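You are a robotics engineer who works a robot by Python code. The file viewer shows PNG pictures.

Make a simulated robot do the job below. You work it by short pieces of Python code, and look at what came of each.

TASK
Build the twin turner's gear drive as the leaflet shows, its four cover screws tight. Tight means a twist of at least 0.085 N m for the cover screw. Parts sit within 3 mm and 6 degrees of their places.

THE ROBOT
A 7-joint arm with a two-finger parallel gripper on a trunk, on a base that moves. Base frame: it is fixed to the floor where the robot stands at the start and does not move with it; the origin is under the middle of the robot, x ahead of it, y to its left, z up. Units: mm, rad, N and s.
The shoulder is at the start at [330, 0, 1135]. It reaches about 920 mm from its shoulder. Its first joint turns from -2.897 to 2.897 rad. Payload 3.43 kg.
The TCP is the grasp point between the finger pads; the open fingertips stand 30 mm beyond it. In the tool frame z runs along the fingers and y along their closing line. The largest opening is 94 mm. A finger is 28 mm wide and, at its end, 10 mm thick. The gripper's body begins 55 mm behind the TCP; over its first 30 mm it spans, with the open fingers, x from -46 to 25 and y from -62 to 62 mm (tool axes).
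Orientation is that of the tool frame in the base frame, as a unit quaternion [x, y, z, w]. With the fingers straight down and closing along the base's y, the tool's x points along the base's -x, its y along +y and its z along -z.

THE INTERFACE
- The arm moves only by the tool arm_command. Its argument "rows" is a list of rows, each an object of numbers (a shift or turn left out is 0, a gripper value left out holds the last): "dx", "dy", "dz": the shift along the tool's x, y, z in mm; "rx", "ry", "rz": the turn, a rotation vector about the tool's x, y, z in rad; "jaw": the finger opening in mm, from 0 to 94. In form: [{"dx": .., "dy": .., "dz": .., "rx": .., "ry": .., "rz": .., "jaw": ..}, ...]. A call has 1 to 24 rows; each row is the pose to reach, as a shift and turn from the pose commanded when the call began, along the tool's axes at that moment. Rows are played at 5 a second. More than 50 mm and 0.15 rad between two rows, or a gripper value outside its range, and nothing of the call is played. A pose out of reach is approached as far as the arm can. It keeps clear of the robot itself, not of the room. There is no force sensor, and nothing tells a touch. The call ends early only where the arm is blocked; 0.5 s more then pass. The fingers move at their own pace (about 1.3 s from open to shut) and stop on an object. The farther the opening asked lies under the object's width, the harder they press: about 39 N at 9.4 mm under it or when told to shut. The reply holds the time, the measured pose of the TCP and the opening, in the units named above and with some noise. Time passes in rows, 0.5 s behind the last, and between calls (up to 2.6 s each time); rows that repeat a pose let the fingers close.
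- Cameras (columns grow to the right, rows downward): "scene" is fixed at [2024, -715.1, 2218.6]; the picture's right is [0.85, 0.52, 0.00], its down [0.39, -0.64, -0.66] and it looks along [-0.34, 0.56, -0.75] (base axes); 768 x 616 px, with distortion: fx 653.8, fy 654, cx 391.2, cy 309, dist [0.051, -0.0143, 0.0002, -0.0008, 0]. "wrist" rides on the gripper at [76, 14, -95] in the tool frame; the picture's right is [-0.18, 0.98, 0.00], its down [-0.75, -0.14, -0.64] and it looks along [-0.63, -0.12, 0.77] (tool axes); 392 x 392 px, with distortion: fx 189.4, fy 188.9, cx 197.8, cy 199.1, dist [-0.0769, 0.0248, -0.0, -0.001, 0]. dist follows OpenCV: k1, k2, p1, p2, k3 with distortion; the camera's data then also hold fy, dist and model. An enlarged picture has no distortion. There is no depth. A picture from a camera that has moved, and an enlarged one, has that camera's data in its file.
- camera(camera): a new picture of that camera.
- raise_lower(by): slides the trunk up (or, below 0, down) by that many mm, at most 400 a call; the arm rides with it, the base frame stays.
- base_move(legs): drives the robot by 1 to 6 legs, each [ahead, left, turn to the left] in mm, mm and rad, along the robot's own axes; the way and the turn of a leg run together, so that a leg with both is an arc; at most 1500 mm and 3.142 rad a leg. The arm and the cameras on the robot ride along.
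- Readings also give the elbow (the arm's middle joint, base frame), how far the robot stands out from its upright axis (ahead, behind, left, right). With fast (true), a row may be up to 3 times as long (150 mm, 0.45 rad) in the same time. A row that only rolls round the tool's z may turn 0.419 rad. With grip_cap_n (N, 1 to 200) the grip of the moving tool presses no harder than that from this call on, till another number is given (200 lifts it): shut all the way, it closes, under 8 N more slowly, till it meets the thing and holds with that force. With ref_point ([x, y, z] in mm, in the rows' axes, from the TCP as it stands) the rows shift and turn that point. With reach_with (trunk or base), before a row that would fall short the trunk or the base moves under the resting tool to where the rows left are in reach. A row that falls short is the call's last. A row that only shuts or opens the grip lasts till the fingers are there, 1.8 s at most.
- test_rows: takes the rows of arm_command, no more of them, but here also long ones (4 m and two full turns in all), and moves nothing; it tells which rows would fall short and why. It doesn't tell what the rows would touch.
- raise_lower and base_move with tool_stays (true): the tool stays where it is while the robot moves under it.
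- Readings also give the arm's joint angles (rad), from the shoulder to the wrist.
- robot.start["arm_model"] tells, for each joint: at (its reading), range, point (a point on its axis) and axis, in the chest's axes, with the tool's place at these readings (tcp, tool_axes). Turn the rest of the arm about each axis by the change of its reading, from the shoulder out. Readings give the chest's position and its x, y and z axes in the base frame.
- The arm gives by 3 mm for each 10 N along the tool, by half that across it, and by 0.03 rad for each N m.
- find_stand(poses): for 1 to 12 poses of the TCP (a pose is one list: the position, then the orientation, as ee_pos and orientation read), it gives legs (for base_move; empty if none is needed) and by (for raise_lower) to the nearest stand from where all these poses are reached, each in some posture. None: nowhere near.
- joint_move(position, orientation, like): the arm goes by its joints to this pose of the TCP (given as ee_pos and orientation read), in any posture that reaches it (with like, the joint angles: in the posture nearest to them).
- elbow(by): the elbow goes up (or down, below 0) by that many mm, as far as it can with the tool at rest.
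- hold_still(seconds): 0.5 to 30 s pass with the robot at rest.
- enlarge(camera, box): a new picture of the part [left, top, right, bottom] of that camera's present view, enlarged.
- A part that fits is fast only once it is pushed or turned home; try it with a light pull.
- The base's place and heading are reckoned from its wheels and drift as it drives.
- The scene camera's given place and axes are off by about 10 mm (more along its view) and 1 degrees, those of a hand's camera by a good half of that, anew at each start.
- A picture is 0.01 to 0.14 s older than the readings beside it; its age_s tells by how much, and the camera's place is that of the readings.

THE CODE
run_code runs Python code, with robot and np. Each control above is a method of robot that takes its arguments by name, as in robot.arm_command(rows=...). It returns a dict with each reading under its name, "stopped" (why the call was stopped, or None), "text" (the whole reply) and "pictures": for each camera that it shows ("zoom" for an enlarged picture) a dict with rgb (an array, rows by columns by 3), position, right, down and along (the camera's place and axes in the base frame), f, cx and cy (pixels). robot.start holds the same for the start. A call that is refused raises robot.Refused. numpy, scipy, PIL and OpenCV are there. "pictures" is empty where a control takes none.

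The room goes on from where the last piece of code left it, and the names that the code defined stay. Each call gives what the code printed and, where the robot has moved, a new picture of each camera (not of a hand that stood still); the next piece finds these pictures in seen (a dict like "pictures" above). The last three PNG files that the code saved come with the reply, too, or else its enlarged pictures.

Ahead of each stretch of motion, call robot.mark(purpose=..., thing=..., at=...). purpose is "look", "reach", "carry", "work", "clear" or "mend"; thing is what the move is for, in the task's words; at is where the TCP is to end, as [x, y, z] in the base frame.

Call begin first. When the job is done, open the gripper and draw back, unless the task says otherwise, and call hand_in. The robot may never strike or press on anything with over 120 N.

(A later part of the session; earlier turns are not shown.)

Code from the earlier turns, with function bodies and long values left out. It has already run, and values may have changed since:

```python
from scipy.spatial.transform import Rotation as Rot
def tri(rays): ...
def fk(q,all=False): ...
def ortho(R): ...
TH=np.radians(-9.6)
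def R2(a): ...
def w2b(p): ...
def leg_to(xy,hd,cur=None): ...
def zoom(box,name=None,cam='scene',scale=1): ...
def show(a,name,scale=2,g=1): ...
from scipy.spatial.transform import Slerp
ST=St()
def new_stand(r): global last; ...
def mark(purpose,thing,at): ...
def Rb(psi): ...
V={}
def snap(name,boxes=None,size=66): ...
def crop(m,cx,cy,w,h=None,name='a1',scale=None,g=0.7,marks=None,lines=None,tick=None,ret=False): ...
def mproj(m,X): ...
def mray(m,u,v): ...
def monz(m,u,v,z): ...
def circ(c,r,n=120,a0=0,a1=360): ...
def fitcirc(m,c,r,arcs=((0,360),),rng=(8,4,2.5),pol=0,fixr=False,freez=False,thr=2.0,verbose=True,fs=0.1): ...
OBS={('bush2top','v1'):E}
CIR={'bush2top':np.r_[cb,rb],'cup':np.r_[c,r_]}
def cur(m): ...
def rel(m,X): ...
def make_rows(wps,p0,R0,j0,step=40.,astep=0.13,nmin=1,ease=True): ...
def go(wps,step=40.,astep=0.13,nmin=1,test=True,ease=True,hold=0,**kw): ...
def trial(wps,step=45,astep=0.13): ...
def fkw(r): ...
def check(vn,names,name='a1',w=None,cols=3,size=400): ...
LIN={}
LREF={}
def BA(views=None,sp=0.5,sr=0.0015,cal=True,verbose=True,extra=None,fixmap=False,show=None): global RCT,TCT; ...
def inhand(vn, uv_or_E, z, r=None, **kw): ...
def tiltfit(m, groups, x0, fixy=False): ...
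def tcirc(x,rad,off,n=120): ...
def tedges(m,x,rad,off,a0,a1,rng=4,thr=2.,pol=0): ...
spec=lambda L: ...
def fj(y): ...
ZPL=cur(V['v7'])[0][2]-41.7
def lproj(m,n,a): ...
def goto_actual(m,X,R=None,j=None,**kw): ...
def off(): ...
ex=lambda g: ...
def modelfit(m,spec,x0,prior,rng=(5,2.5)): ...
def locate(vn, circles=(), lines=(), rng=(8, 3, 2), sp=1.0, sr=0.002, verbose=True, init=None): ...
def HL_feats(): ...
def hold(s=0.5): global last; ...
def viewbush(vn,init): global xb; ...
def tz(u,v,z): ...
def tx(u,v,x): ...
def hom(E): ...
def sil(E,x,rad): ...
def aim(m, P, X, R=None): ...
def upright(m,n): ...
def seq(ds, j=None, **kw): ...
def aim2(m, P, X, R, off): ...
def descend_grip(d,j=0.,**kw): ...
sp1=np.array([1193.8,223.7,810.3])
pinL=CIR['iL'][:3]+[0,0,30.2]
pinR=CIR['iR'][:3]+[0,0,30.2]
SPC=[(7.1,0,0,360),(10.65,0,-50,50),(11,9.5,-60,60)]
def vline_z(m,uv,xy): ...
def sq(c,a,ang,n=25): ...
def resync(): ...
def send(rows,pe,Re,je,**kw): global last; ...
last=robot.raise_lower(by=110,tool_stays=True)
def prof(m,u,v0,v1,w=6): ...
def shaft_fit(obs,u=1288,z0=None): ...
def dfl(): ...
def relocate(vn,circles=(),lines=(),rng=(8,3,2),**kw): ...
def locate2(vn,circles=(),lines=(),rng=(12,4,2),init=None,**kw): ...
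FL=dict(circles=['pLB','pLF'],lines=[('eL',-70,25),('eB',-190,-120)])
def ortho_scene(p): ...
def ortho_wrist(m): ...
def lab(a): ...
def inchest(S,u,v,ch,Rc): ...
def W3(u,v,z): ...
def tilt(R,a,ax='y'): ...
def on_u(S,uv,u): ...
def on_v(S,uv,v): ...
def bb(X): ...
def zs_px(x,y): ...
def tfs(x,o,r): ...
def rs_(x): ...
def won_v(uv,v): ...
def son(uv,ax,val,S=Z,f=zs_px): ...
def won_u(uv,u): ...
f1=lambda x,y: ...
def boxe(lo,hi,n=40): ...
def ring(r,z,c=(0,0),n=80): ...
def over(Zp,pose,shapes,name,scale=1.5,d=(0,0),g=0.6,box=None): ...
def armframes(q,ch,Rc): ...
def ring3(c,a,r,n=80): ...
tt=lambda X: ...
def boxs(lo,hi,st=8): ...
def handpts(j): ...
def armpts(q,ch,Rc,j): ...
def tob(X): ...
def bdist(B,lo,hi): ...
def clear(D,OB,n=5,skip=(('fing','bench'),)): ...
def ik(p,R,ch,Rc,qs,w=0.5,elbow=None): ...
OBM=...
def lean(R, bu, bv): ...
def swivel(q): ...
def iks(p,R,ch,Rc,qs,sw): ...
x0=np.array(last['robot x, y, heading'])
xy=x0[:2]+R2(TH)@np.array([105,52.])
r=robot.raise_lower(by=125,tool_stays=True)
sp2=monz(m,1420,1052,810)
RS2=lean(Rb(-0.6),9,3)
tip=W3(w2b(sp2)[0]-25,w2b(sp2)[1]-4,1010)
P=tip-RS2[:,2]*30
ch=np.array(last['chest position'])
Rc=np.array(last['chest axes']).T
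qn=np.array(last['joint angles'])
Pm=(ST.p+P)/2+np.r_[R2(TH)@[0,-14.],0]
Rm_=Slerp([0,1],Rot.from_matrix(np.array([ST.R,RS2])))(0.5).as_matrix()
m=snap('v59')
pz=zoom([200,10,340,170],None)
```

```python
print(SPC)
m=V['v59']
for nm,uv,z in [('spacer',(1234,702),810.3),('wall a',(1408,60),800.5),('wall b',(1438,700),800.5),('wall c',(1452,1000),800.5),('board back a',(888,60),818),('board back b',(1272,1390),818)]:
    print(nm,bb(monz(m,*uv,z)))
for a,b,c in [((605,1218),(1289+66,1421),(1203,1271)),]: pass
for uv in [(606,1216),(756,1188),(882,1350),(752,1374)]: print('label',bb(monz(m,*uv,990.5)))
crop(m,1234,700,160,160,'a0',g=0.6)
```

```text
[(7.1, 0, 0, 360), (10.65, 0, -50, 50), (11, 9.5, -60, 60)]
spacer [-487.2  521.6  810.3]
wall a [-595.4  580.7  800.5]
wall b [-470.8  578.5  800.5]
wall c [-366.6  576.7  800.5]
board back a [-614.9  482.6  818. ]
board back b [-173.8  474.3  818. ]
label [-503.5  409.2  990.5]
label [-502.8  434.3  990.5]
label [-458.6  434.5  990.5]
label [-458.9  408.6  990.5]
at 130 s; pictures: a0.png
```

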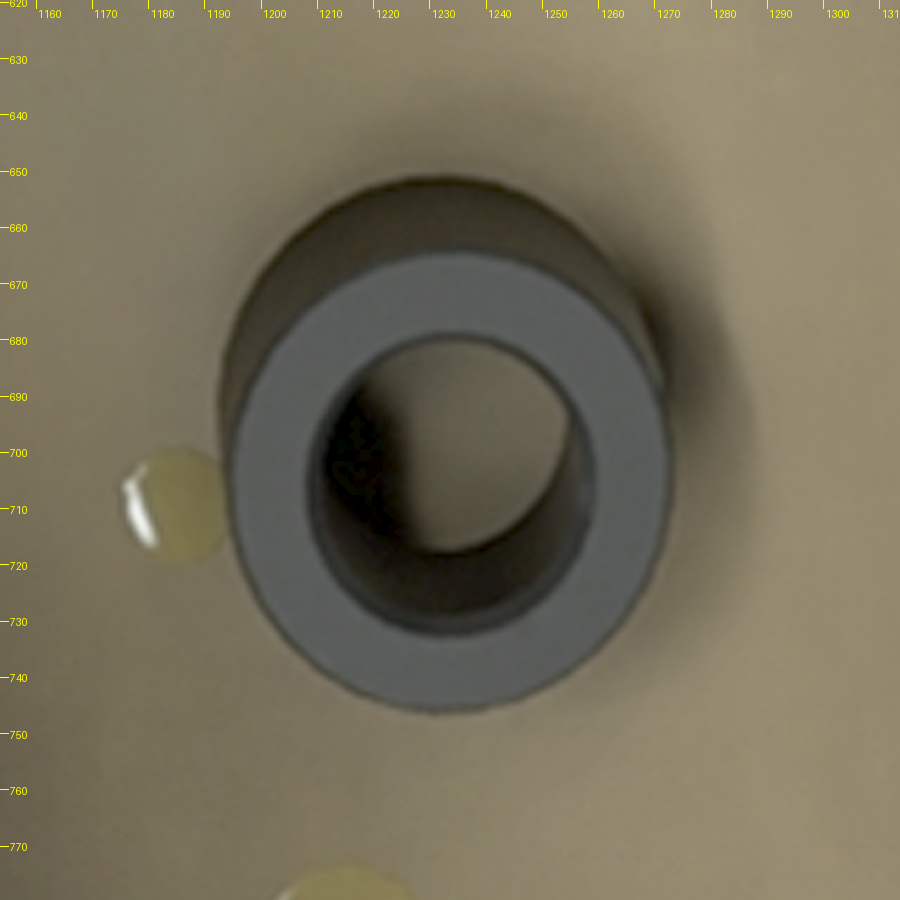

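```python
c,r_,E=fitcirc(m,monz(m,1233.5,705,810.3),10.7,arcs=((0,360),));sp2=c;print(bb(sp2))
OBM['wall']=((-2000,578.7,0),(2000,700,3000));OBM['m2']=((-513,394,886),(-448,449,992))
RS2=lean(Rb(-1.0),9,3)
u_,v_=w2b(sp2)
tip=W3(u_-4,v_-1.5,838)
pa=tip-RS2[:,2]*30;pc,Rcm=aim(m,(0,0,30),tip,RS2);print(pc-pa)
pc=pa+np.clip(pc-pa,-2,2)*0.5
ch=np.array(last['chest position']);Rc=np.array(last['chest axes']).T;qn=np.array(last['joint angles'])
for f in (0.25,0.5,0.75,1,1.2):
    q,e=iks(ST.p+(pa-ST.p)*f,RS2,ch,Rc,qn,3);print(f,round(e,1),clear(armpts(q,ch,Rc,40),OBM,4))
go((pc,RS2,40),step=22)
m=snap('v60');show(m['rgb'],'a0',0.5,0.7)
pz=zoom([200,60,340,200],None);show(pz['rgb'],'a1',1.4,0.7)
print(clear(armpts(last['joint angles'],np.array(last['chest position']),np.array(last['chest axes']).T,40),OBM),swivel(last['joint angles']))
```

```text
circle v59 [764.24 687.   810.3 ] d=21.47 n 110 / 118 rms 0.093
[-486.   521.2  810.3]
[-4.7   1.22 -1.48]
0.25 0.0 [(15.9, 'body', 'wall'), (17.7, 'wrist', 'wall'), (26.6, 'fing', 'wall'), (28.4, 'cam', 'wall')]
0.5 0.0 [(15.6, 'body', 'wall'), (19.9, 'wrist', 'wall'), (24.2, 'body', 'm2'), (26.3, 'fing', 'wall')]
0.75 0.0 [(15.3, 'body', 'wall'), (16.2, 'body', 'm2'), (23.1, 'wrist', 'wall'), (26.0, 'fing', 'wall')]
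1 0.0 [(14.9, 'body', 'wall'), (15.1, 'body', 'm2'), (18.6, 'fing', 'board'), (25.3, 'flange', 'm2')]
1.2 0.0 [(4.6, 'fing', 'board'), (14.7, 'body', 'wall'), (15.3, 'body', 'm2'), (23.7, 'flange', 'm2')]
 t=132.4 stopped=None fk=[754.76 684.7  867.41] ee=[754.6, 685.0, 869.3] fk-cmd=[ 0.59 -1.35  0.56] rot(mrad,tool)=[ 4.83  1.64 -2.4 ] grip=39.8 q=[1.189, 1.253, -1.817, 0.873, -1.84, 1.14, -1.489] trunk=[-531.0, 79.0]
[(14.8, 'body', 'm2'), (15.5, 'body', 'wall'), (18.1, 'fing', 'board'), (25.1, 'flange', 'm2'), (26.6, 'fing', 'wall')] (np.float64(7.082007622075511), np.float64(641.1636181705647))
at 132 s; pictures: scene, wrist, a0.png, a1.png
```

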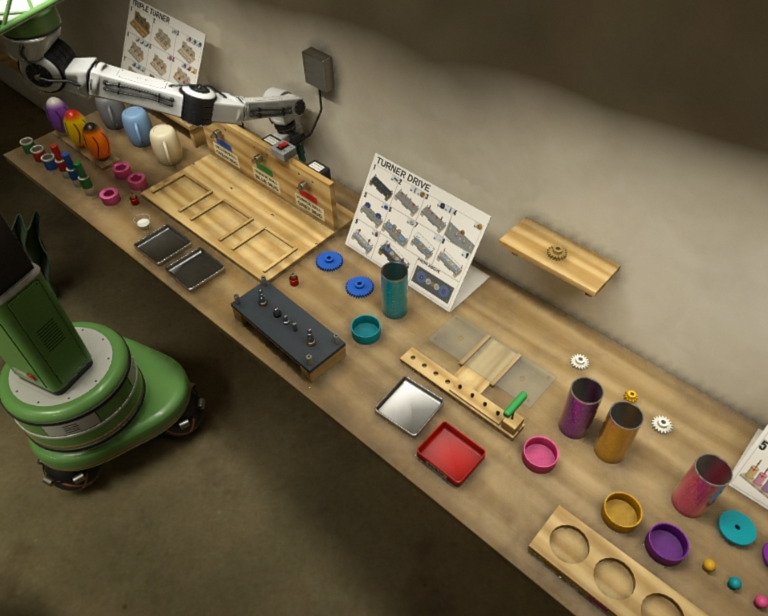

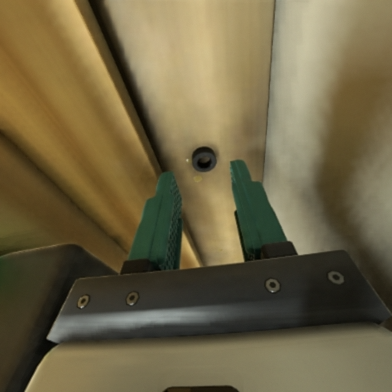

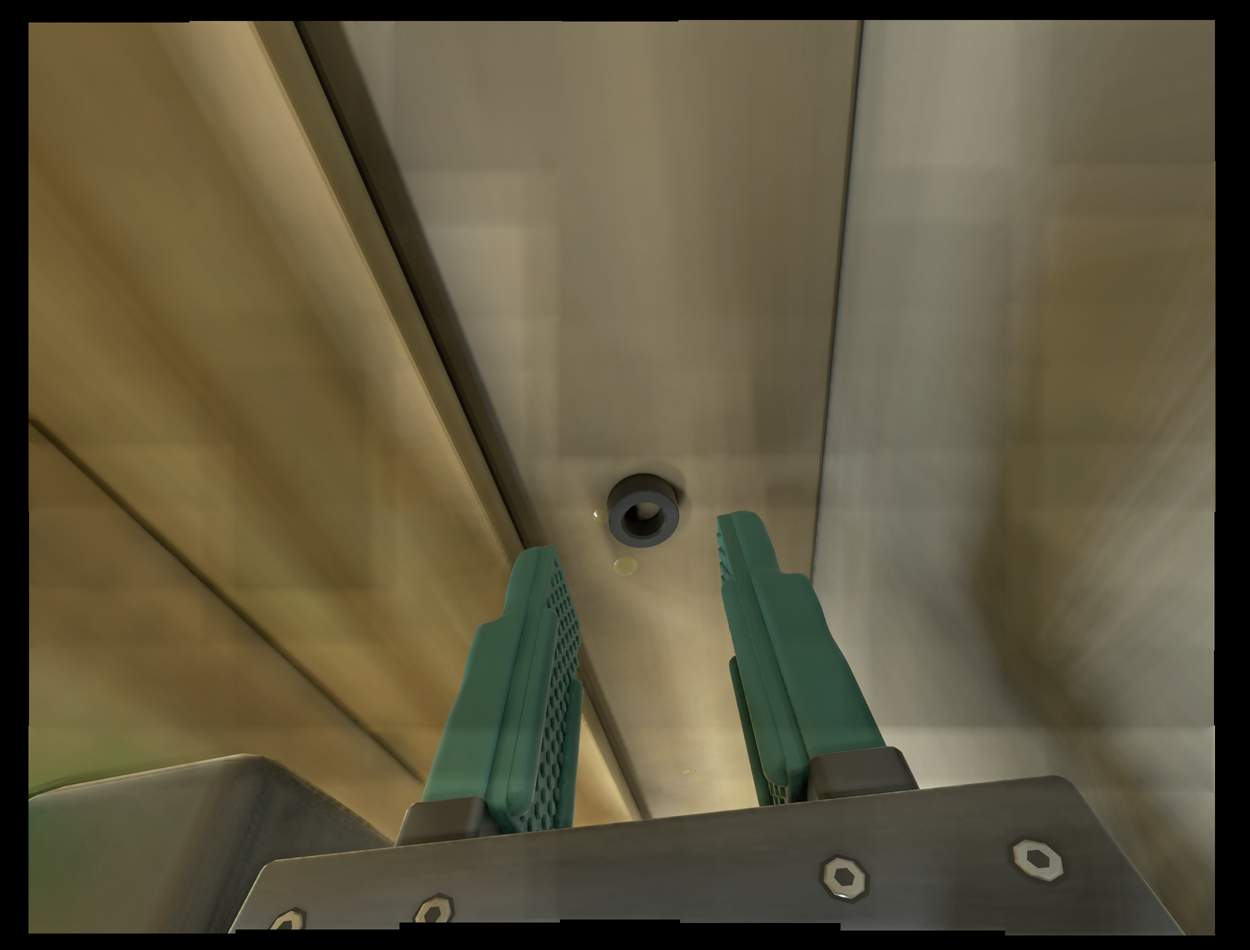

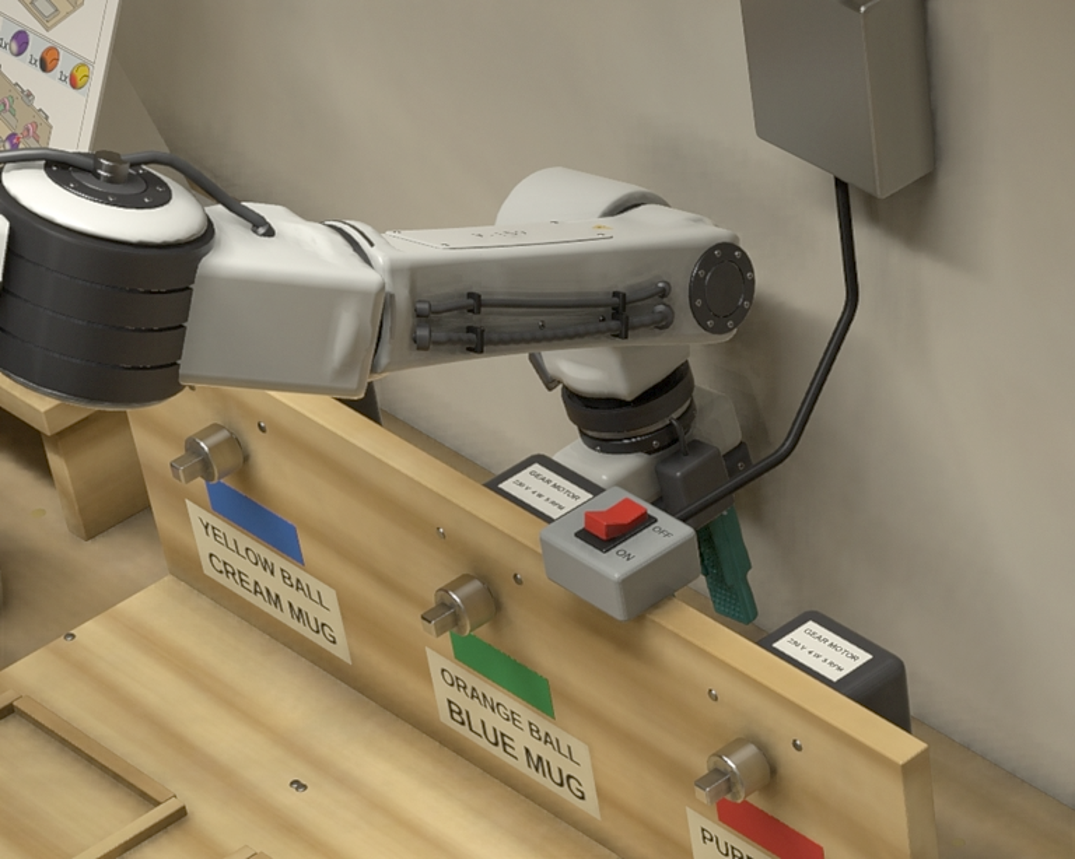

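```python
m=V['v60']
c,r_,E=fitcirc(m,monz(m,1286,1035,810.3),7.1,arcs=((0,360),));print(bb(c))
c2,r2,E=fitcirc(m,c,10.7,arcs=((0,360),));print(bb(c2))
c3,r3,E=fitcirc(m,c,10.7,fixr=True,freez=True);print(bb(c3))
print(bb(tri([mray(V['v59'],*mproj(V['v59'],sp2)),mray(m,*mproj(m,c2))])[0]))
for bu,bv in [(9,3),(6,2),(5,2),(4,1.5)]:
    R=lean(Rb(-1.0),bu,bv);p=np.r_[c2[:2],803.6]-R[:,2]*30
    q,e=iks(p,R,ch,Rc,qn,7);print(bu,bv,round(e,1),round(swivel(q)[1]),clear(armpts(q,ch,Rc,38),OBM,6,skip=()))
crop(m,1286,1030,220,220,'a0',g=0.6,lines=[mproj(m,circ(c2,r2,80)),mproj(m,circ(c2-[0,0,9.8],11,80))])
```

```text
circle v60 [762.56 687.44 810.3 ] d=12.52 n 118 / 118 rms 0.058
[-487.7  521.4  810.3]
circle v60 [762.82 687.37 810.3 ] d=21.69 n 108 / 108 rms 0.036
[-487.5  521.4  810.3]
circle v60 [761.5  687.65 812.08] d=21.40 n 108 / 108 rms 0.035
[-488.8  521.4  812.1]
Traceback (most recent call last):
  File "code138", line 5, in <module>
    print(bb(tri([mray(V['v59'],*mproj(V['v59'],sp2)),mray(m,*mproj(m,c2))])[0]))
                  ~~~~^^^^^^^^^^^^^^^^^^^^^^^^^^^^^^^
TypeError: mray() missing 1 required positional argument: 'v'
at 132 s; pictures: none, as the robot has not moved
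```

```python
print(bb(tri([mray(V['v59'],*np.ravel(mproj(V['v59'],sp2))),mray(m,*np.ravel(mproj(m,c2)))])[0]))
p0,R0=cur(m);nz=R0.T@[0,0,-1.];x0=np.r_[rel(m,c3),-np.arcsin(nz[1]),np.arcsin(nz[0])]
x,Es=modelfit(m,SPC,x0,[5,5,5,.01,.01]);print(bb(p0+R0@x[:3]))
for bu,bv in [(9,3),(6,2),(5,2),(4,1.5)]:
    R=lean(Rb(-1.0),bu,bv);p=np.r_[c2[:2],803.6]-R[:,2]*30
    q,e=iks(p,R,ch,Rc,qn,7);print(bu,bv,round(e,1),round(swivel(q)[1]),clear(armpts(q,ch,Rc,38),OBM,6,skip=()))
crop(m,1286,1030,220,220,'a0',g=0.6,lines=[tcirc(x,r,o) for r,o,_,_ in SPC])
m2=V['v36'];print(m2['rgb'].shape,sp1 if 'sp1' in globals() else None)
```

```text
[-484.4  521.2  806.3]
model v60 [ 0.38  1.16 58.93] [2.94 8.99] rms 0.09
[-486.2  521.3  809.3]
9 3 0.0 658 [(-0.7, 'fing', 'bench'), (6.9, 'fing', 'board'), (13.3, 'body', 'wall'), (16.7, 'body', 'm2'), (25.1, 'fing', 'wall'), (25.1, 'flange', 'm2')]
6 2 0.0 665 [(0.6, 'fing', 'bench'), (7.5, 'fing', 'board'), (11.9, 'body', 'wall'), (19.1, 'body', 'm2'), (21.9, 'fore', 'switch'), (23.8, 'wrist', 'wall')]
5 2 0.0 666 [(0.8, 'fing', 'bench'), (7.7, 'fing', 'board'), (11.9, 'body', 'wall'), (19.1, 'body', 'm2'), (19.5, 'fore', 'switch'), (23.1, 'wrist', 'wall')]
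4 1.5 0.0 669 [(1.3, 'fing', 'bench'), (8.0, 'fing', 'board'), (11.2, 'body', 'wall'), (18.2, 'fore', 'switch'), (20.1, 'wrist', 'wall'), (20.3, 'body', 'm2')]
(1900, 2500, 3) [1193.8  223.7  810.3]
at 132 s; pictures: a0.png
```

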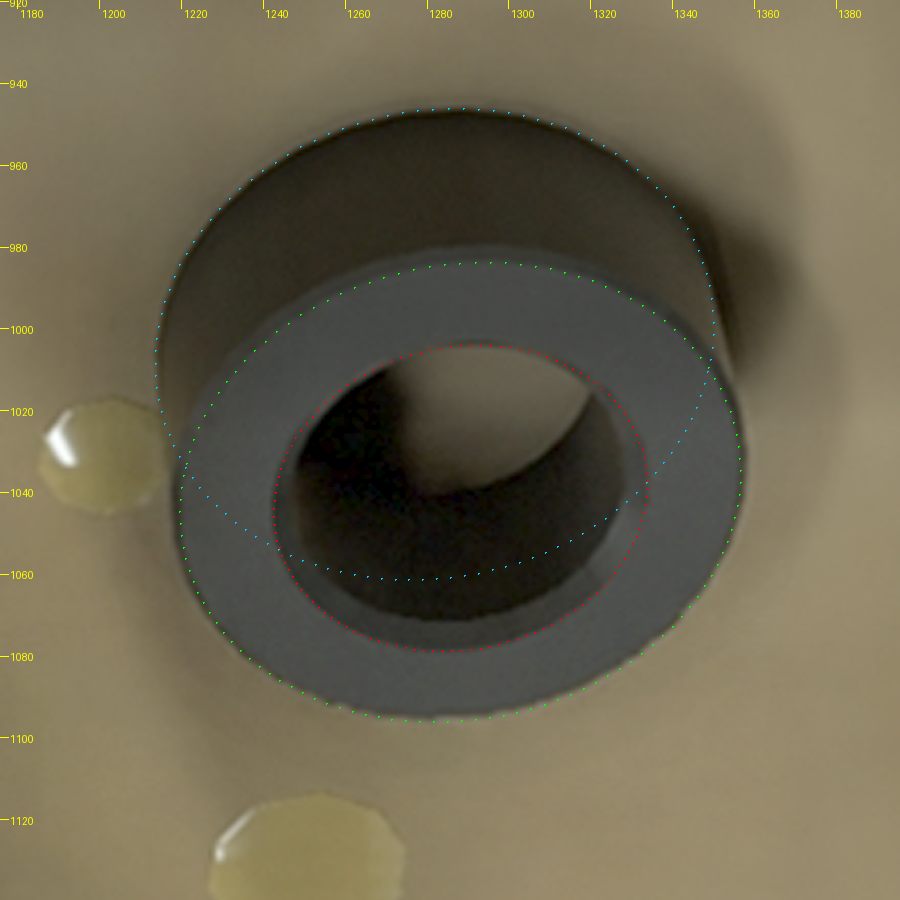

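```python
S2=p0+R0@x[:3]
RS3=lean(Rb(-1.0),5.5,2)
pc,Rcm=aim(m,(0.5,0,23.3),S2,RS3)
def go_grip(wps,j=0.,step=14.,astep=0.1,**kw):
    if not isinstance(wps,list): wps=[wps]
    W=[];R=ST.R;jj=ST.jaw
    for w in wps:
        R=w[1] if len(w)>1 and w[1] is not None else R;jj=w[2] if len(w)>2 and w[2] is not None else jj
        W.append((np.array(w[0],float),R,jj,w[3] if len(w)>3 else None))
    rows=make_rows(W,ST.p,ST.R,ST.jaw,step,astep,1,True)
    rows.append(dict({k:v for k,v in rows[-1].items() if k!='jaw'},jaw=float(j)))
    t=robot.test_rows(rows=rows)
    if 'every row is in reach' not in t['text']: raise RuntimeError('NOT SENT: '+t['text'])
    return send(rows,W[-1][0],W[-1][1],float(j),**kw)
go_grip((pc,Rcm),0,step=11)
m=snap('v61',[(130,110,280,280)])
p0,R0=cur(m);nz=R0.T@[0,0,-1.]
x61,Es=modelfit(m,SPC,np.r_[0.5,0,23.3,0,np.arcsin(nz[0])],[5,5,5,.05,.05],rng=(14,6,2.5))
crop(m,1285,1200,330,330,'a0',g=0.6,lines=[tcirc(x61,r,o) for r,o,_,_ in SPC])
```

```text
t=134.6 stopped=None fk=[763.52 688.71 830.91] ee=[762.7, 690.2, 832.3] fk-cmd=[ 1.91  0.77 -1.02] rot(mrad,tool)=[1.12 2.09 1.03] grip=21.1 q=[1.119, 1.171, -1.763, 0.644, -1.773, 1.089, -1.667] trunk=[-531.0, 79.0]
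model v61 [ 1.16  0.31 21.49] [2.6  5.61] rms 0.08
at 135 s; pictures: scene, wrist, a0.png
```

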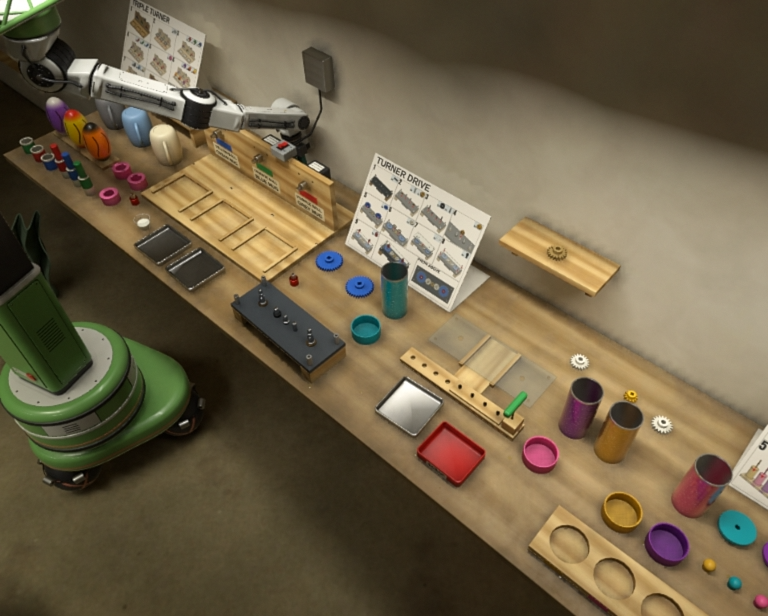

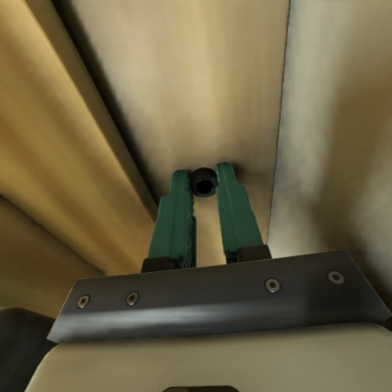

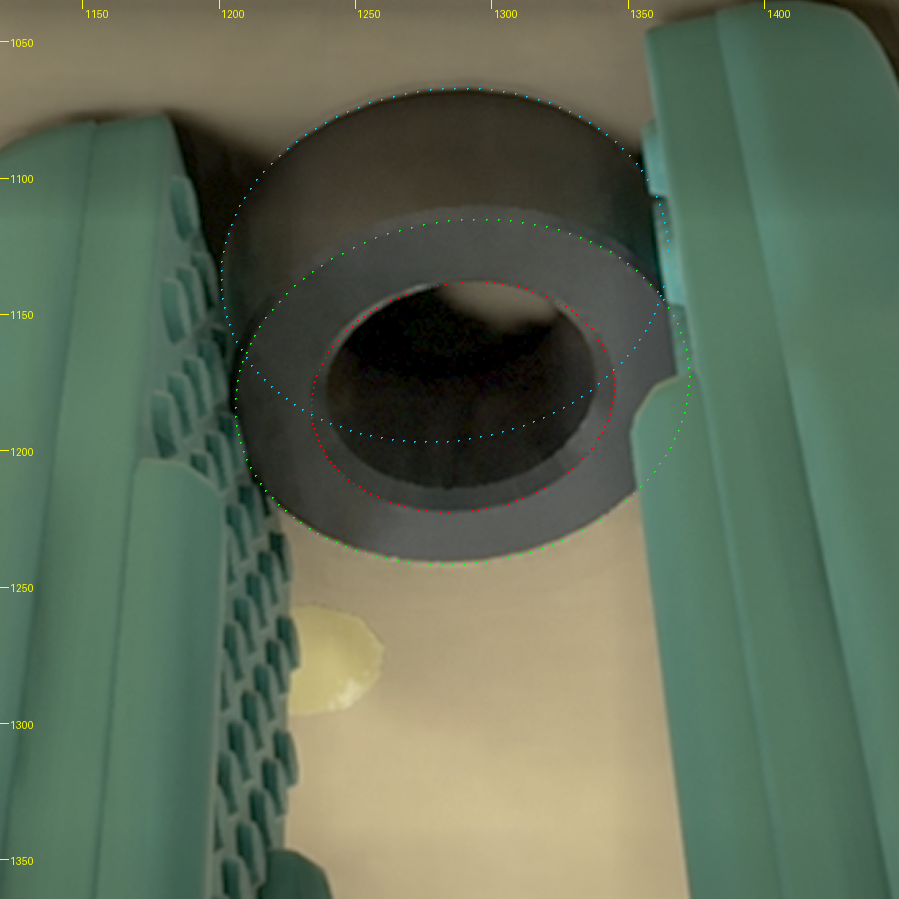

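```python
ch=np.array(last['chest position']);Rc=np.array(last['chest axes']).T;qn=np.array(last['joint angles']);shb=w2b(ch);print(shb)
mark('carry','second black spacer',pinR+[0,0,-1])
uv0=w2b(ST.p)
Rup=lean(Rb(-1),9,3);Rtr=lean(Rb(-2.4),5.5,2)
w1=[(W3(uv0[0]-8,uv0[1]-3,900),Rup,None,22),(W3(uv0[0]-35,uv0[1]-6,1075),Rup,None,35),(W3(uv0[0]-70,uv0[1]-45,1115),Rup,None,40)]
w2=[(W3(-720,370,1115),Rtr),(W3(-930,290,1100),Rtr),(W3(shb[0]-330,shb[1]+170,1090),Rtr),(W3(shb[0]-378,shb[1]+30,1090),Rtr)]
q=qn;pp=ST.p
for w in w1+w2:
    for f in (0.33,0.66,1):
        q,e=iks(pp+(w[0]-pp)*f,w[1],ch,Rc,q,5);print(bb(pp+(w[0]-pp)*f),round(e,1),clear(armpts(q,ch,Rc,22),OBM,2))
    pp=w[0]
print(trial(w1+w2))
```

```text
[-762.42  -27.33]
[-491.4  520.8  854.4] 0.0 [(12.4, 'body', 'wall'), (17.6, 'body', 'm2')]
[-494.   519.8  876.9] 0.0 [(13.4, 'body', 'wall'), (16.6, 'body', 'm2')]
[-496.7  518.7  900. ] 0.0 [(14.4, 'body', 'wall'), (16.4, 'body', 'm2')]
[-505.7  517.8  957.8] 0.0 [(15.4, 'body', 'wall'), (19.2, 'wrist', 'wall')]
[-514.6  516.8 1015.5] 0.0 [(16.4, 'body', 'wall'), (16.7, 'wrist', 'wall')]
[-523.7  515.7 1075. ] 0.0 [(15.5, 'wrist', 'wall'), (17.4, 'body', 'wall')]
[-535.3  502.9 1088.2] 0.0 [(24.4, 'wrist', 'wall'), (30.3, 'body', 'wall')]
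[-546.8  490.  1101.4] 0.0 [(33.6, 'wrist', 'wall'), (43.1, 'body', 'wall')]
[-558.7  476.7 1115. ] 0.0 [(43.4, 'wrist', 'wall'), (56.4, 'body', 'wall')]
[-612.   441.5 1115. ] 0.0 [(65.3, 'wrist', 'wall'), (82.0, 'fing', 'upright')]
[-665.2  406.3 1115. ] 0.0 [(78.0, 'fing', 'upright'), (90.7, 'wrist', 'wall')]
[-720.  370. 1115.] 0.0 [(79.3, 'fing', 'upright'), (93.4, 'fing', 'm1')]
[-789.3  343.6 1110. ] 0.0 [(76.0, 'fing', 'upright'), (109.1, 'fing', 'm1')]
[-858.6  317.2 1105.1] 0.0 [(95.9, 'fing', 'upright'), (159.5, 'fing', 'm1')]
[-930.  290. 1100.] 0.0 [(153.1, 'fing', 'upright'), (195.3, 'fore', 'wall')]
[-983.6  241.4 1096.7] 0.0 [(182.2, 'upper', 'wall'), (218.2, 'fing', 'upright')]
[-1037.2   192.8  1093.4] 0.0 [(174.8, 'upper', 'wall'), (223.1, 'fore', 'wall')]
[-1092.4   142.7  1090. ] 0.0 [(183.8, 'upper', 'wall'), (240.6, 'fore', 'wall')]
[-1108.3    96.5  1090. ] 0.0 [(196.5, 'upper', 'wall'), (260.6, 'fore', 'wall')]
[-1124.1    50.3  1090. ] 0.0 [(215.9, 'upper', 'wall'), (286.4, 'upper', 'upright')]
[-1140.4     2.7  1090. ] 0.0 [(243.0, 'upper', 'wall'), (308.6, 'upper', 'upright')]
every row is in reach
at 135 s; pictures: scene, wrist
```

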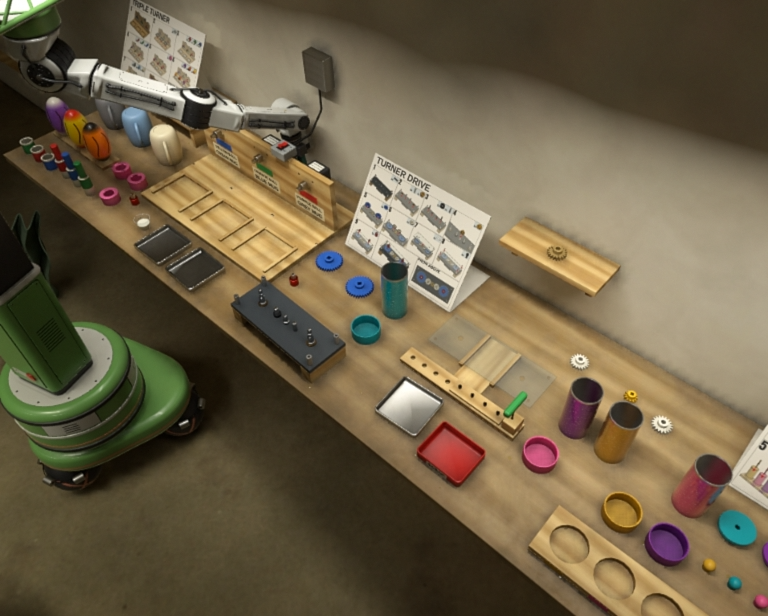

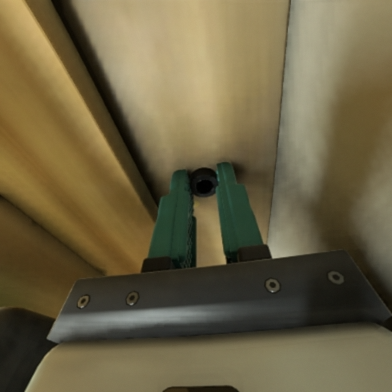

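```python
go(w1)
assert last['grip_width']>19
go(w2,step=45)
m=snap('v62',[(130,110,280,280)])
x62,Es=modelfit(m,SPC,x61,[5,5,5,.05,.05],rng=(6,2.5))
pz=zoom([240,110,340,190],'a0')
```

```text
t=137.4 stopped=None fk=[ 686.33  654.58 1117.46] ee=[687.0, 654.7, 1117.1] fk-cmd=[ 1.25 -0.67  2.46] rot(mrad,tool)=[-1.33  3.2  -0.44] grip=21.0 q=[1.37, 1.641, -1.648, 1.492, -1.658, 1.506, -1.171] trunk=[-531.0, 79.0]
 t=141.6 stopped=None fk=[  36.11  287.49 1090.77] ee=[35.8, 285.9, 1090.0] fk-cmd=[3.61 2.67 0.77] rot(mrad,tool)=[ 1.75 -1.63 -2.04] grip=21.0 q=[-0.269, 1.581, -1.635, 1.97, -1.529, 1.593, 0.96] trunk=[-522.0, 88.0]
model v62 [ 1.06  0.26 21.78] [2.49 5.08] rms 0.11
at 142 s; pictures: scene, wrist, a0.png
```

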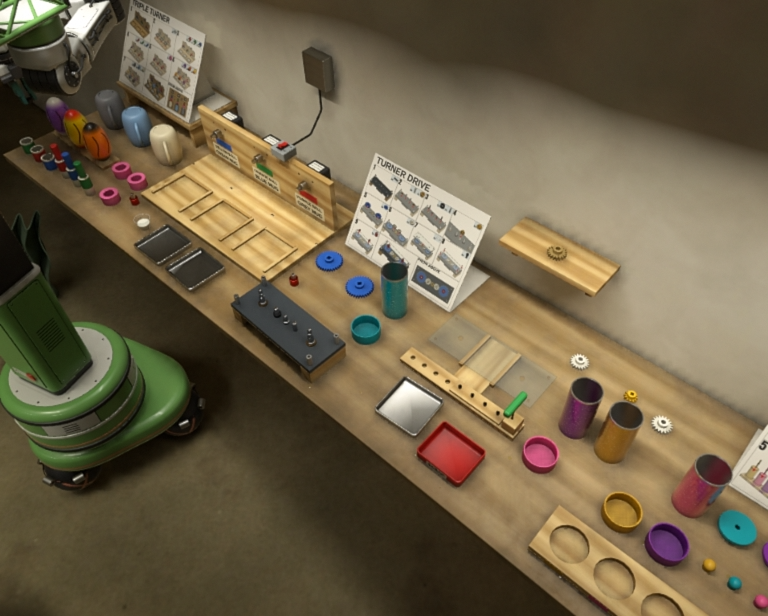

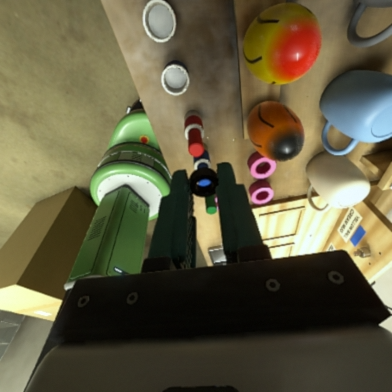

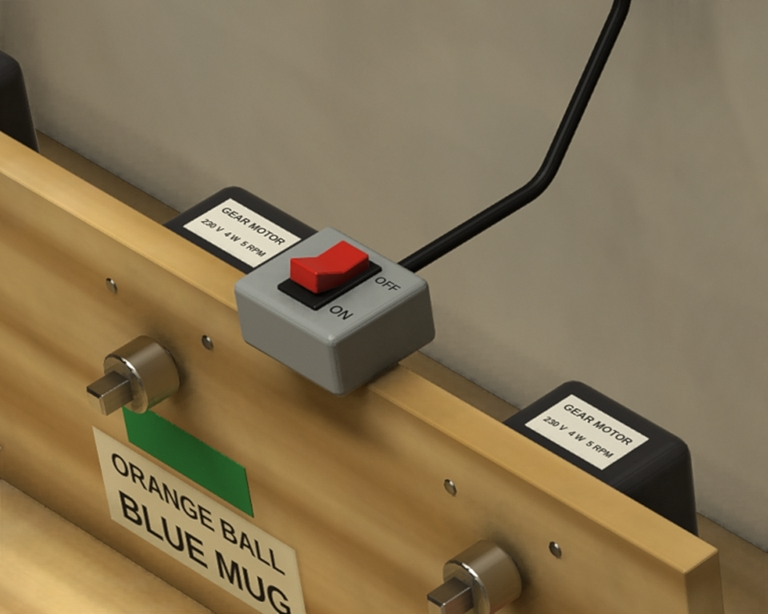

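```python
x0=np.array(last['robot x, y, heading']);xy=x0[:2]+R2(TH)@np.array([1195,-25.])
lg=leg_to(xy,x0[2]);print(lg)
r=robot.base_move(legs=[lg]);print(r['text']);new_stand(r)
m=snap('v63');show(m['rgb'],'a0',0.5,0.7)
print(bb(ST.p),bb(np.array(last['chest position'])))
```

```text
[-319.5886983662806, -1151.7434887493598, 0.0]
time: 148.7
ee_pos: [1226.9, 75.4, 1091.2]
orientation: [0.102, 0.993, 0.014, 0.051]
grip_width: 21.0
joint angles: [-0.269, 1.581, -1.635, 1.97, -1.529, 1.593, 0.958]
elbow: [1428.1, 312.8, 1310.5]
trunk travel left (down, up): [-506.0, 104.0]
robot x, y, heading: [1621.8, -346.6, 1.651]
stands out: [749.0, 450.0, 463.0, 343.0]
chest position: [1592.3, -18.3, 1311.1]
chest axes: [[-0.0848, 0.9964, -0.0001], [-0.9964, -0.0848, -0.0002], [-0.0002, 0.0001, 1.0]]
[  73.3   -4.2 1091.1] [ 448.1  -36.1 1311.1]
at 149 s; pictures: scene, wrist, a0.png
```

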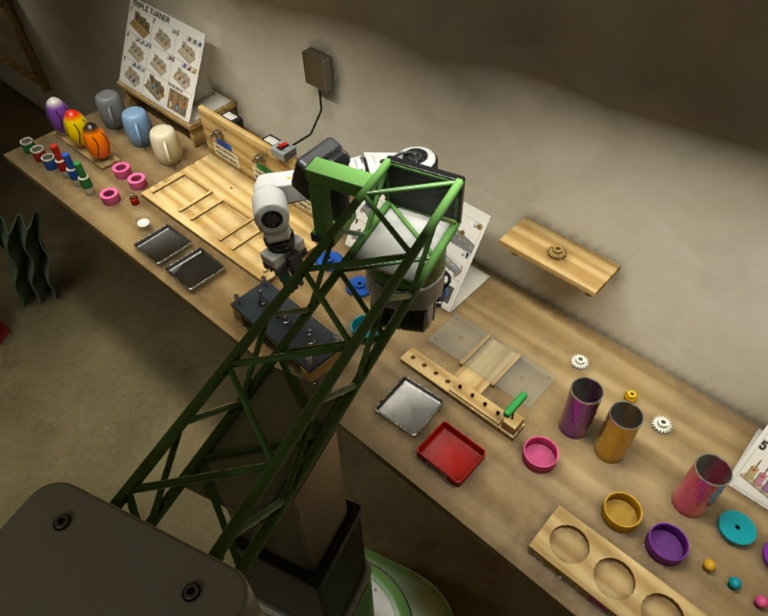

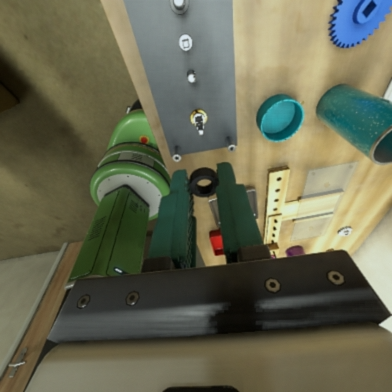

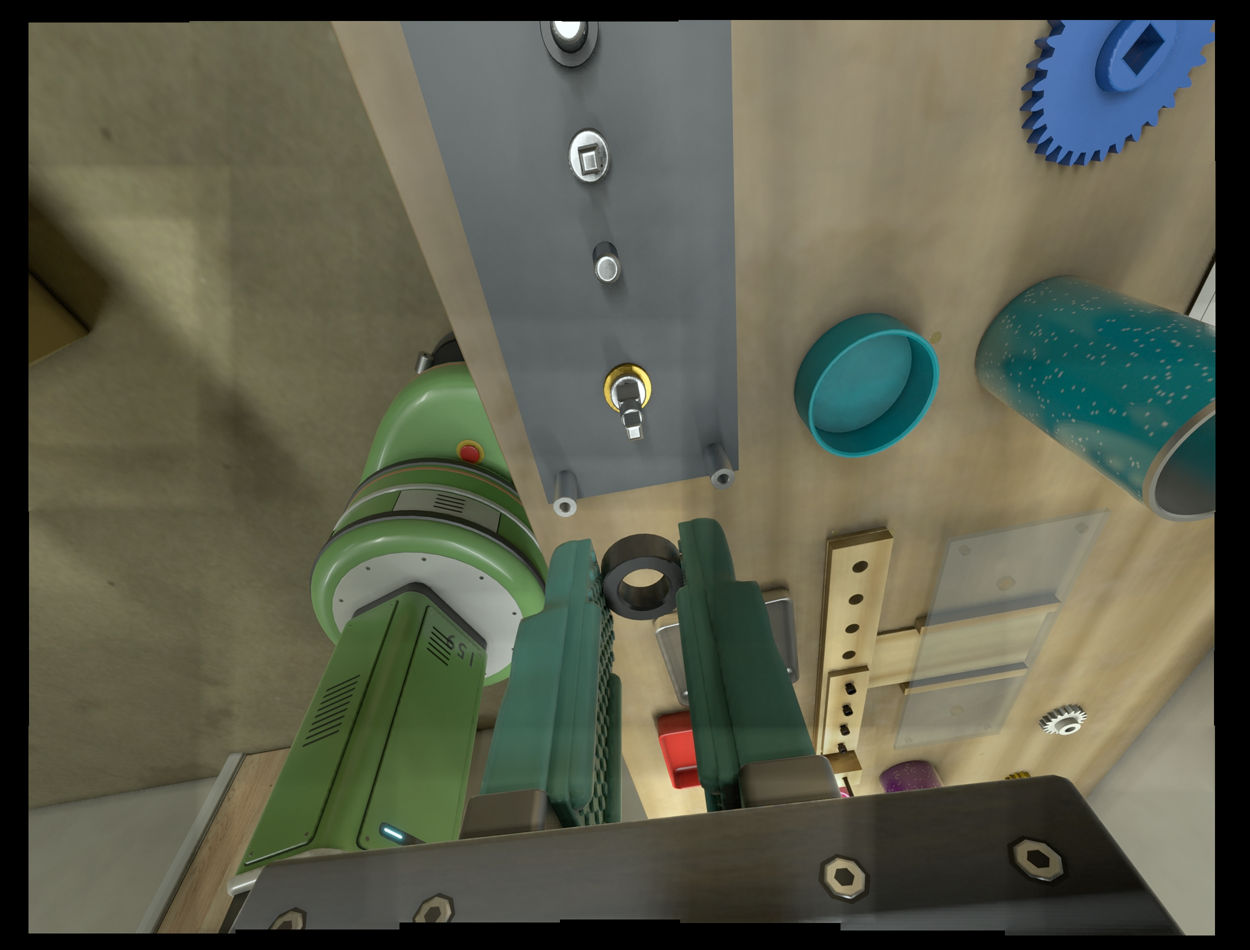

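```python
print(FL)
print({k:v for k,v in CIR.items()});print(LIN);print(pinL,pinR,ZPL)
m=V['v63']
for nm,uv,z in [('pinR',(1213,537),892.55),('pinL',(1139,48),892.55),('postRF',(1131,1014),894.5),('postRB',(1446,956),894.5),('shaftR',(1268,866),919.5),('motor',(1178,322),888)]:
    X=monz(m,*uv,z);print(nm,X.round(1),bb(X))
```

```text
{'circles': ['pLB', 'pLF'], 'lines': [('eL', -70, 25), ('eB', -190, -120)]}
{'bush2top': array([1981.67,   92.8 ,  816.1 ,   13.2 ]), 'cup': array([1896.5 ,  109.43,  835.07,   40.58]), 'bush2in': array([1981.73,   92.75,  816.1 ,    6.93]), 'hR': array([1260.01,   71.37,  862.34,   10.15]), 'iR': array([1198.41,   84.48,  862.32,    6.17]), 'pRB': array([1331.13,  108.09,  883.  ,    6.9 ]), 'tcup': array([1338.16,  212.73,  835.63,   40.64]), 'bush1in': array([1109.  ,  235.88,  816.1 ,    6.89]), 'hL': array([1063.01,  113.33,  862.35,   10.11]), 'iL': array([1124.49,  100.21,  862.35,    6.07]), 'pLB': array([1023.65,  169.96,  894.52,    3.66]), 'sp1': array([1194.  ,  223.53,  810.13,   10.98]), 'pLF': array([1004.15,   77.55,  894.52,    3.68]), 'bL': array([1062.89,  113.12,  866.35,   13.18]), 'bR': array([1260.01,   71.37,  866.34,   13.2 ])}
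{'eF': array([ -0.21,   4.01, 862.34]), 'eB': array([ -0.21,  -3.54, 862.33]), 'eR': array([  1.36,  10.1 , 862.35]), 'eL': array([  1.36,   0.18, 862.34])}
[1124.49  100.21  892.55] [1198.41   84.48  892.52] 862.3325283076882
pinR [1195.6   87.2  892.6] [ 39.3   1.8 892.6]
pinL [1124.4  104.8  892.6] [-33.8   7.3 892.6]
postRF [1295.6   15.8  894.5] [149.8 -51.9 894.5]
postRB [1316.3  107.2  894.5] [155.   41.7 894.5]
shaftR [1258.4   73.   919.5] [103.6  -1.8 919.5]
motor [1160.1   95.5  888. ] [  3.   4. 888.]
at 149 s; pictures: none, as the robot has not moved
```

```python
print(LREF)
m=V['v63']
p0,R0=m['fk'];Rz=Rot.from_euler('z',np.radians(1.2)).as_matrix();c0=np.array([1195.6,87.2,0])
m['tool']=(Rz@(p0-c0)+[1198.4,84.5,0],Rz@R0)
def lpts(k,a,b,n=60):
    an,o,z=LIN[k];P0=np.r_[LREF[k],z]+o*np.array([-np.sin(an),np.cos(an),0]);return P0+np.linspace(a,b,n)[:,None]*[np.cos(an),np.sin(an),0]
L_=[mproj(m,circ(CIR[k][:3],CIR[k][3],60)) for k in ('bR','tcup')]+[mproj(m,lpts('eF',-100,200)),mproj(m,lpts('eB',-100,200)),mproj(m,lpts('eR',-70,70)),mproj(m,circ(pinR,6,40)),mproj(m,circ(pinL,6,40))]
crop(m,1350,560,1150,1080,'a0',lines=L_,scale=1.1)
```

```text
{'eF': array([1209.7 ,   13.55]), 'eB': array([1256.05,  140.12]), 'eR': array([1332.22,   47.38]), 'eL': array([1004.83,  152.7 ])}
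at 149 s; pictures: a0.png
```

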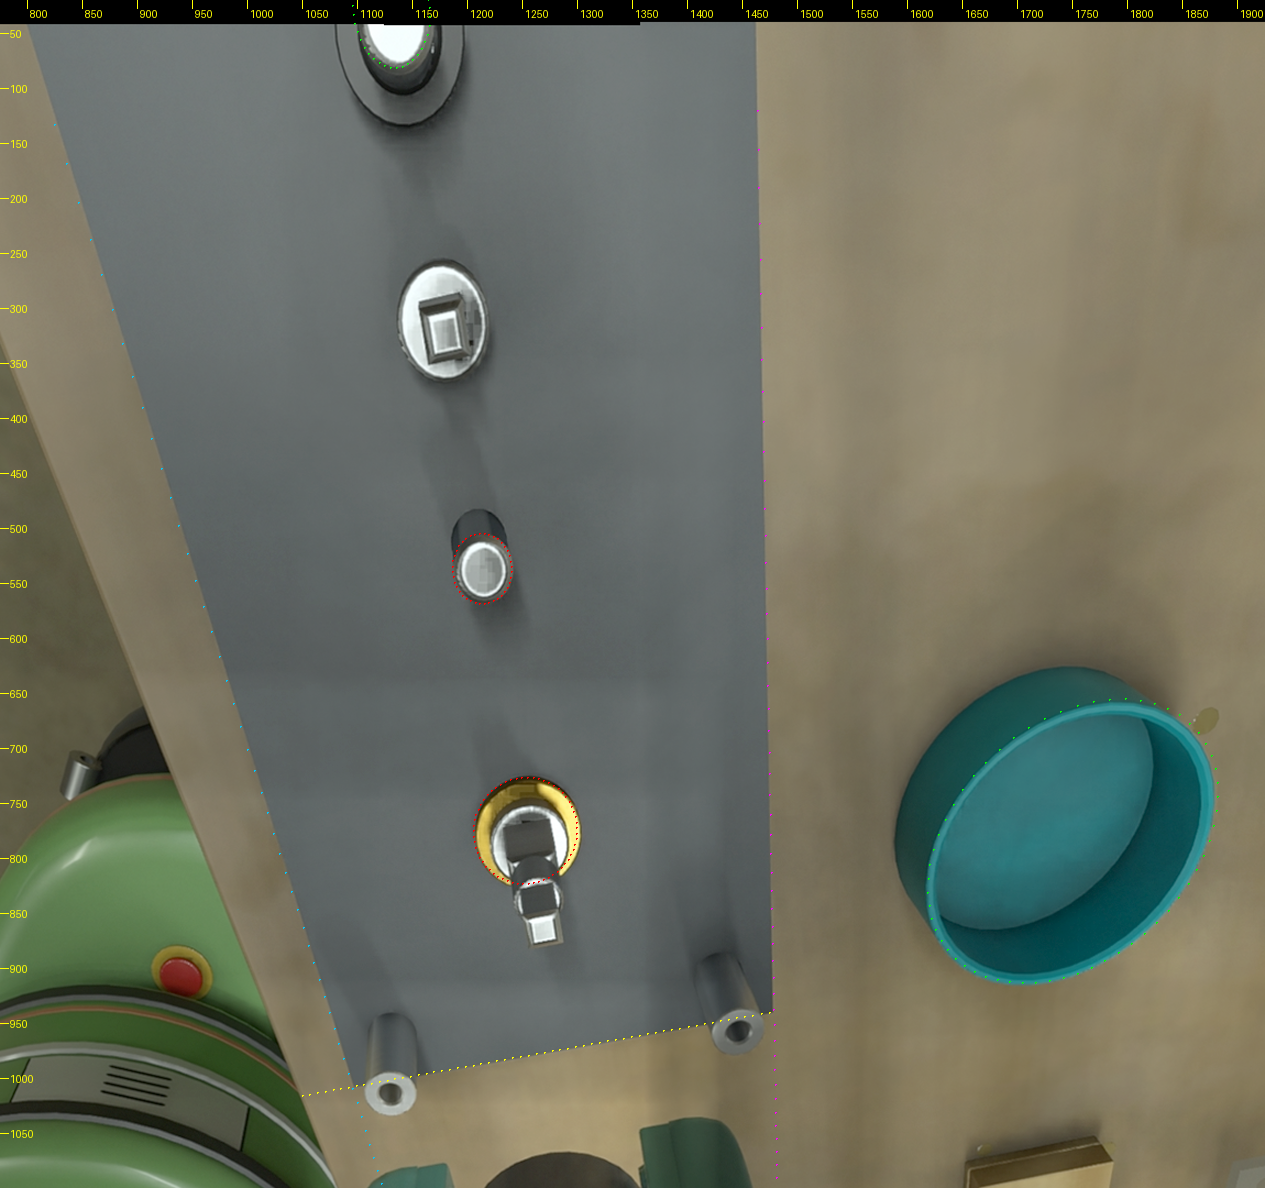

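```python
CC=(CIR['hL'][:2]+CIR['hR'][:2]+CIR['iL'][:2]+CIR['iR'][:2])/4;print(CC)
CIR['pRF']=np.r_[2*CC-CIR['pLB'][:2],894.52,3.67];CIR['pRB']=np.r_[2*CC-CIR['pLF'][:2],894.52,3.67]
for k in [k for k in OBS if k[0]=='pRB']: del OBS[k]
FR=dict(circles=['pRF','pRB','tcup'],lines=[('eF',-70,80),('eB',-100,70),('eR',-25,35)])
locate('v63',rng=(8,3,2),sp=4,sr=0.005,**FR);locate('v63',rng=(4,2),sp=4,sr=0.005,**FR)
m=V['v63'];pt,Rt=m['tool'];pf,Rf=m['fk'];rv=Rot.from_matrix(Rt@Rf.T).as_rotvec();print(np.degrees(rv),pt-pf)
check('v63',['pRF','pRB','tcup','bR'],'a0')
```

```text
[1161.48   92.35]
locate v63 [1229.57   73.79 1092.63] tool-fk [ 1.47 -1.85  1.48] tool-cmd [ 1.47 -1.85  1.48] [ 0.33 -1.62  1.13] {'pRF': (73, 1.0), 'pRB': (49, 2.0), 'tcup': (83, 0.2), 'eF': (40, 0.3), 'eB': (40, 0.2), 'eR': (40, 0.1)}
locate v63 [1228.57   74.13 1092.52] tool-fk [ 0.46 -1.5   1.37] tool-cmd [ 0.46 -1.5   1.37] [-1.47 -3.32 -0.35] {'pRF': (74, 0.7), 'pRB': (72, 0.5), 'tcup': (120, 0.2), 'eF': (40, 0.3), 'eB': (40, 0.2), 'eR': (40, 0.3)}
[-0.07 -0.28  1.24] [ 0.46 -1.5   1.37]
at 149 s; pictures: a0.png
```

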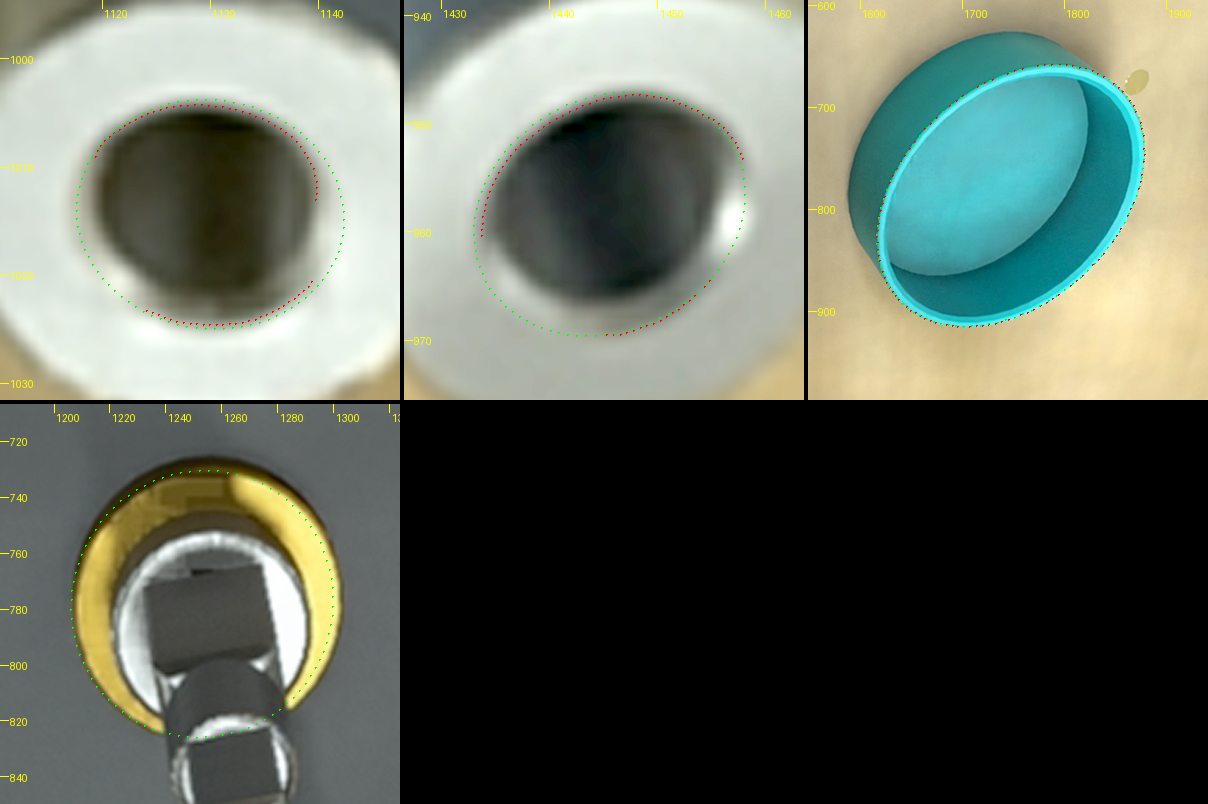

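```python
GX=[np.eye(3),np.zeros(3)]
def fkraw(r):
    p,R=fk(np.array(r['joint angles']));Rc=ortho(np.array(r['chest axes']).T)
    return np.array(r['chest position'])+Rc@p,ortho(Rc@R)
def fkw(r):
    p,R=fkraw(r);return GX[0]@p+GX[1],GX[0]@R
def chest(r=None):
    r=r or last;return GX[0]@np.array(r['chest position'])+GX[1],GX[0]@ortho(np.array(r['chest axes']).T)
def mark(purpose,thing,at): robot.mark(purpose=purpose,thing=thing,at=[round(float(a),1) for a in GX[0].T@(np.array(at,float)-GX[1])])
def setG(yaw,p_raw,p_map):
    GX[0]=Rot.from_euler('z',yaw).as_matrix();GX[1]=np.array(p_map)-GX[0]@np.array(p_raw)
setG(np.radians(1.24),pf,pf+[1.5,-1.7,0])
m['fk']=fkw(last);resync();m['cmd']=(ST.p.copy(),ST.R.copy())
def axis_of(x): return Rot.from_rotvec([x[3],x[4],0]).as_matrix()[:,2]
x63,Es=modelfit(m,SPC,x62,[5,5,5,.05,.05],rng=(6,2.5))
mark('carry','second black spacer',pinR+[0,0,1])
r=robot.raise_lower(by=-75);print(r['stopped']);new_stand(r);print(ST.p,chest()[0])
n=axis_of(x63);Pb=x63[:3]+n*9.8
Rn=Rb(-2.4);Rn=Rn@Rot.from_rotvec([x63[3],x63[4],0]).as_matrix().T
go((pinR+[0,0,9]-Rn@Pb,Rn),step=28)
m=snap('v64');show(m['rgb'],'a0',0.5,0.7)
```

```text
model v63 [ 1.04  0.25 21.8 ] [2.2  5.32] rms 0.07
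None
[1230.1    72.61 1016.8 ] [1595.98  -13.39 1238.9 ]
 t=151.6 stopped=None fk=[1195.86   83.34  933.2 ] ee=[1194.8, 86.4, 932.7] fk-cmd=[-1.36 -0.28  0.11] rot(mrad,tool)=[ 4.08  1.42 -0.11] grip=21.0 q=[-0.319, 1.461, -1.761, 1.806, -1.674, 1.497, 0.887] trunk=[-431.0, 179.0]
at 152 s; pictures: scene, wrist, a0.png
```

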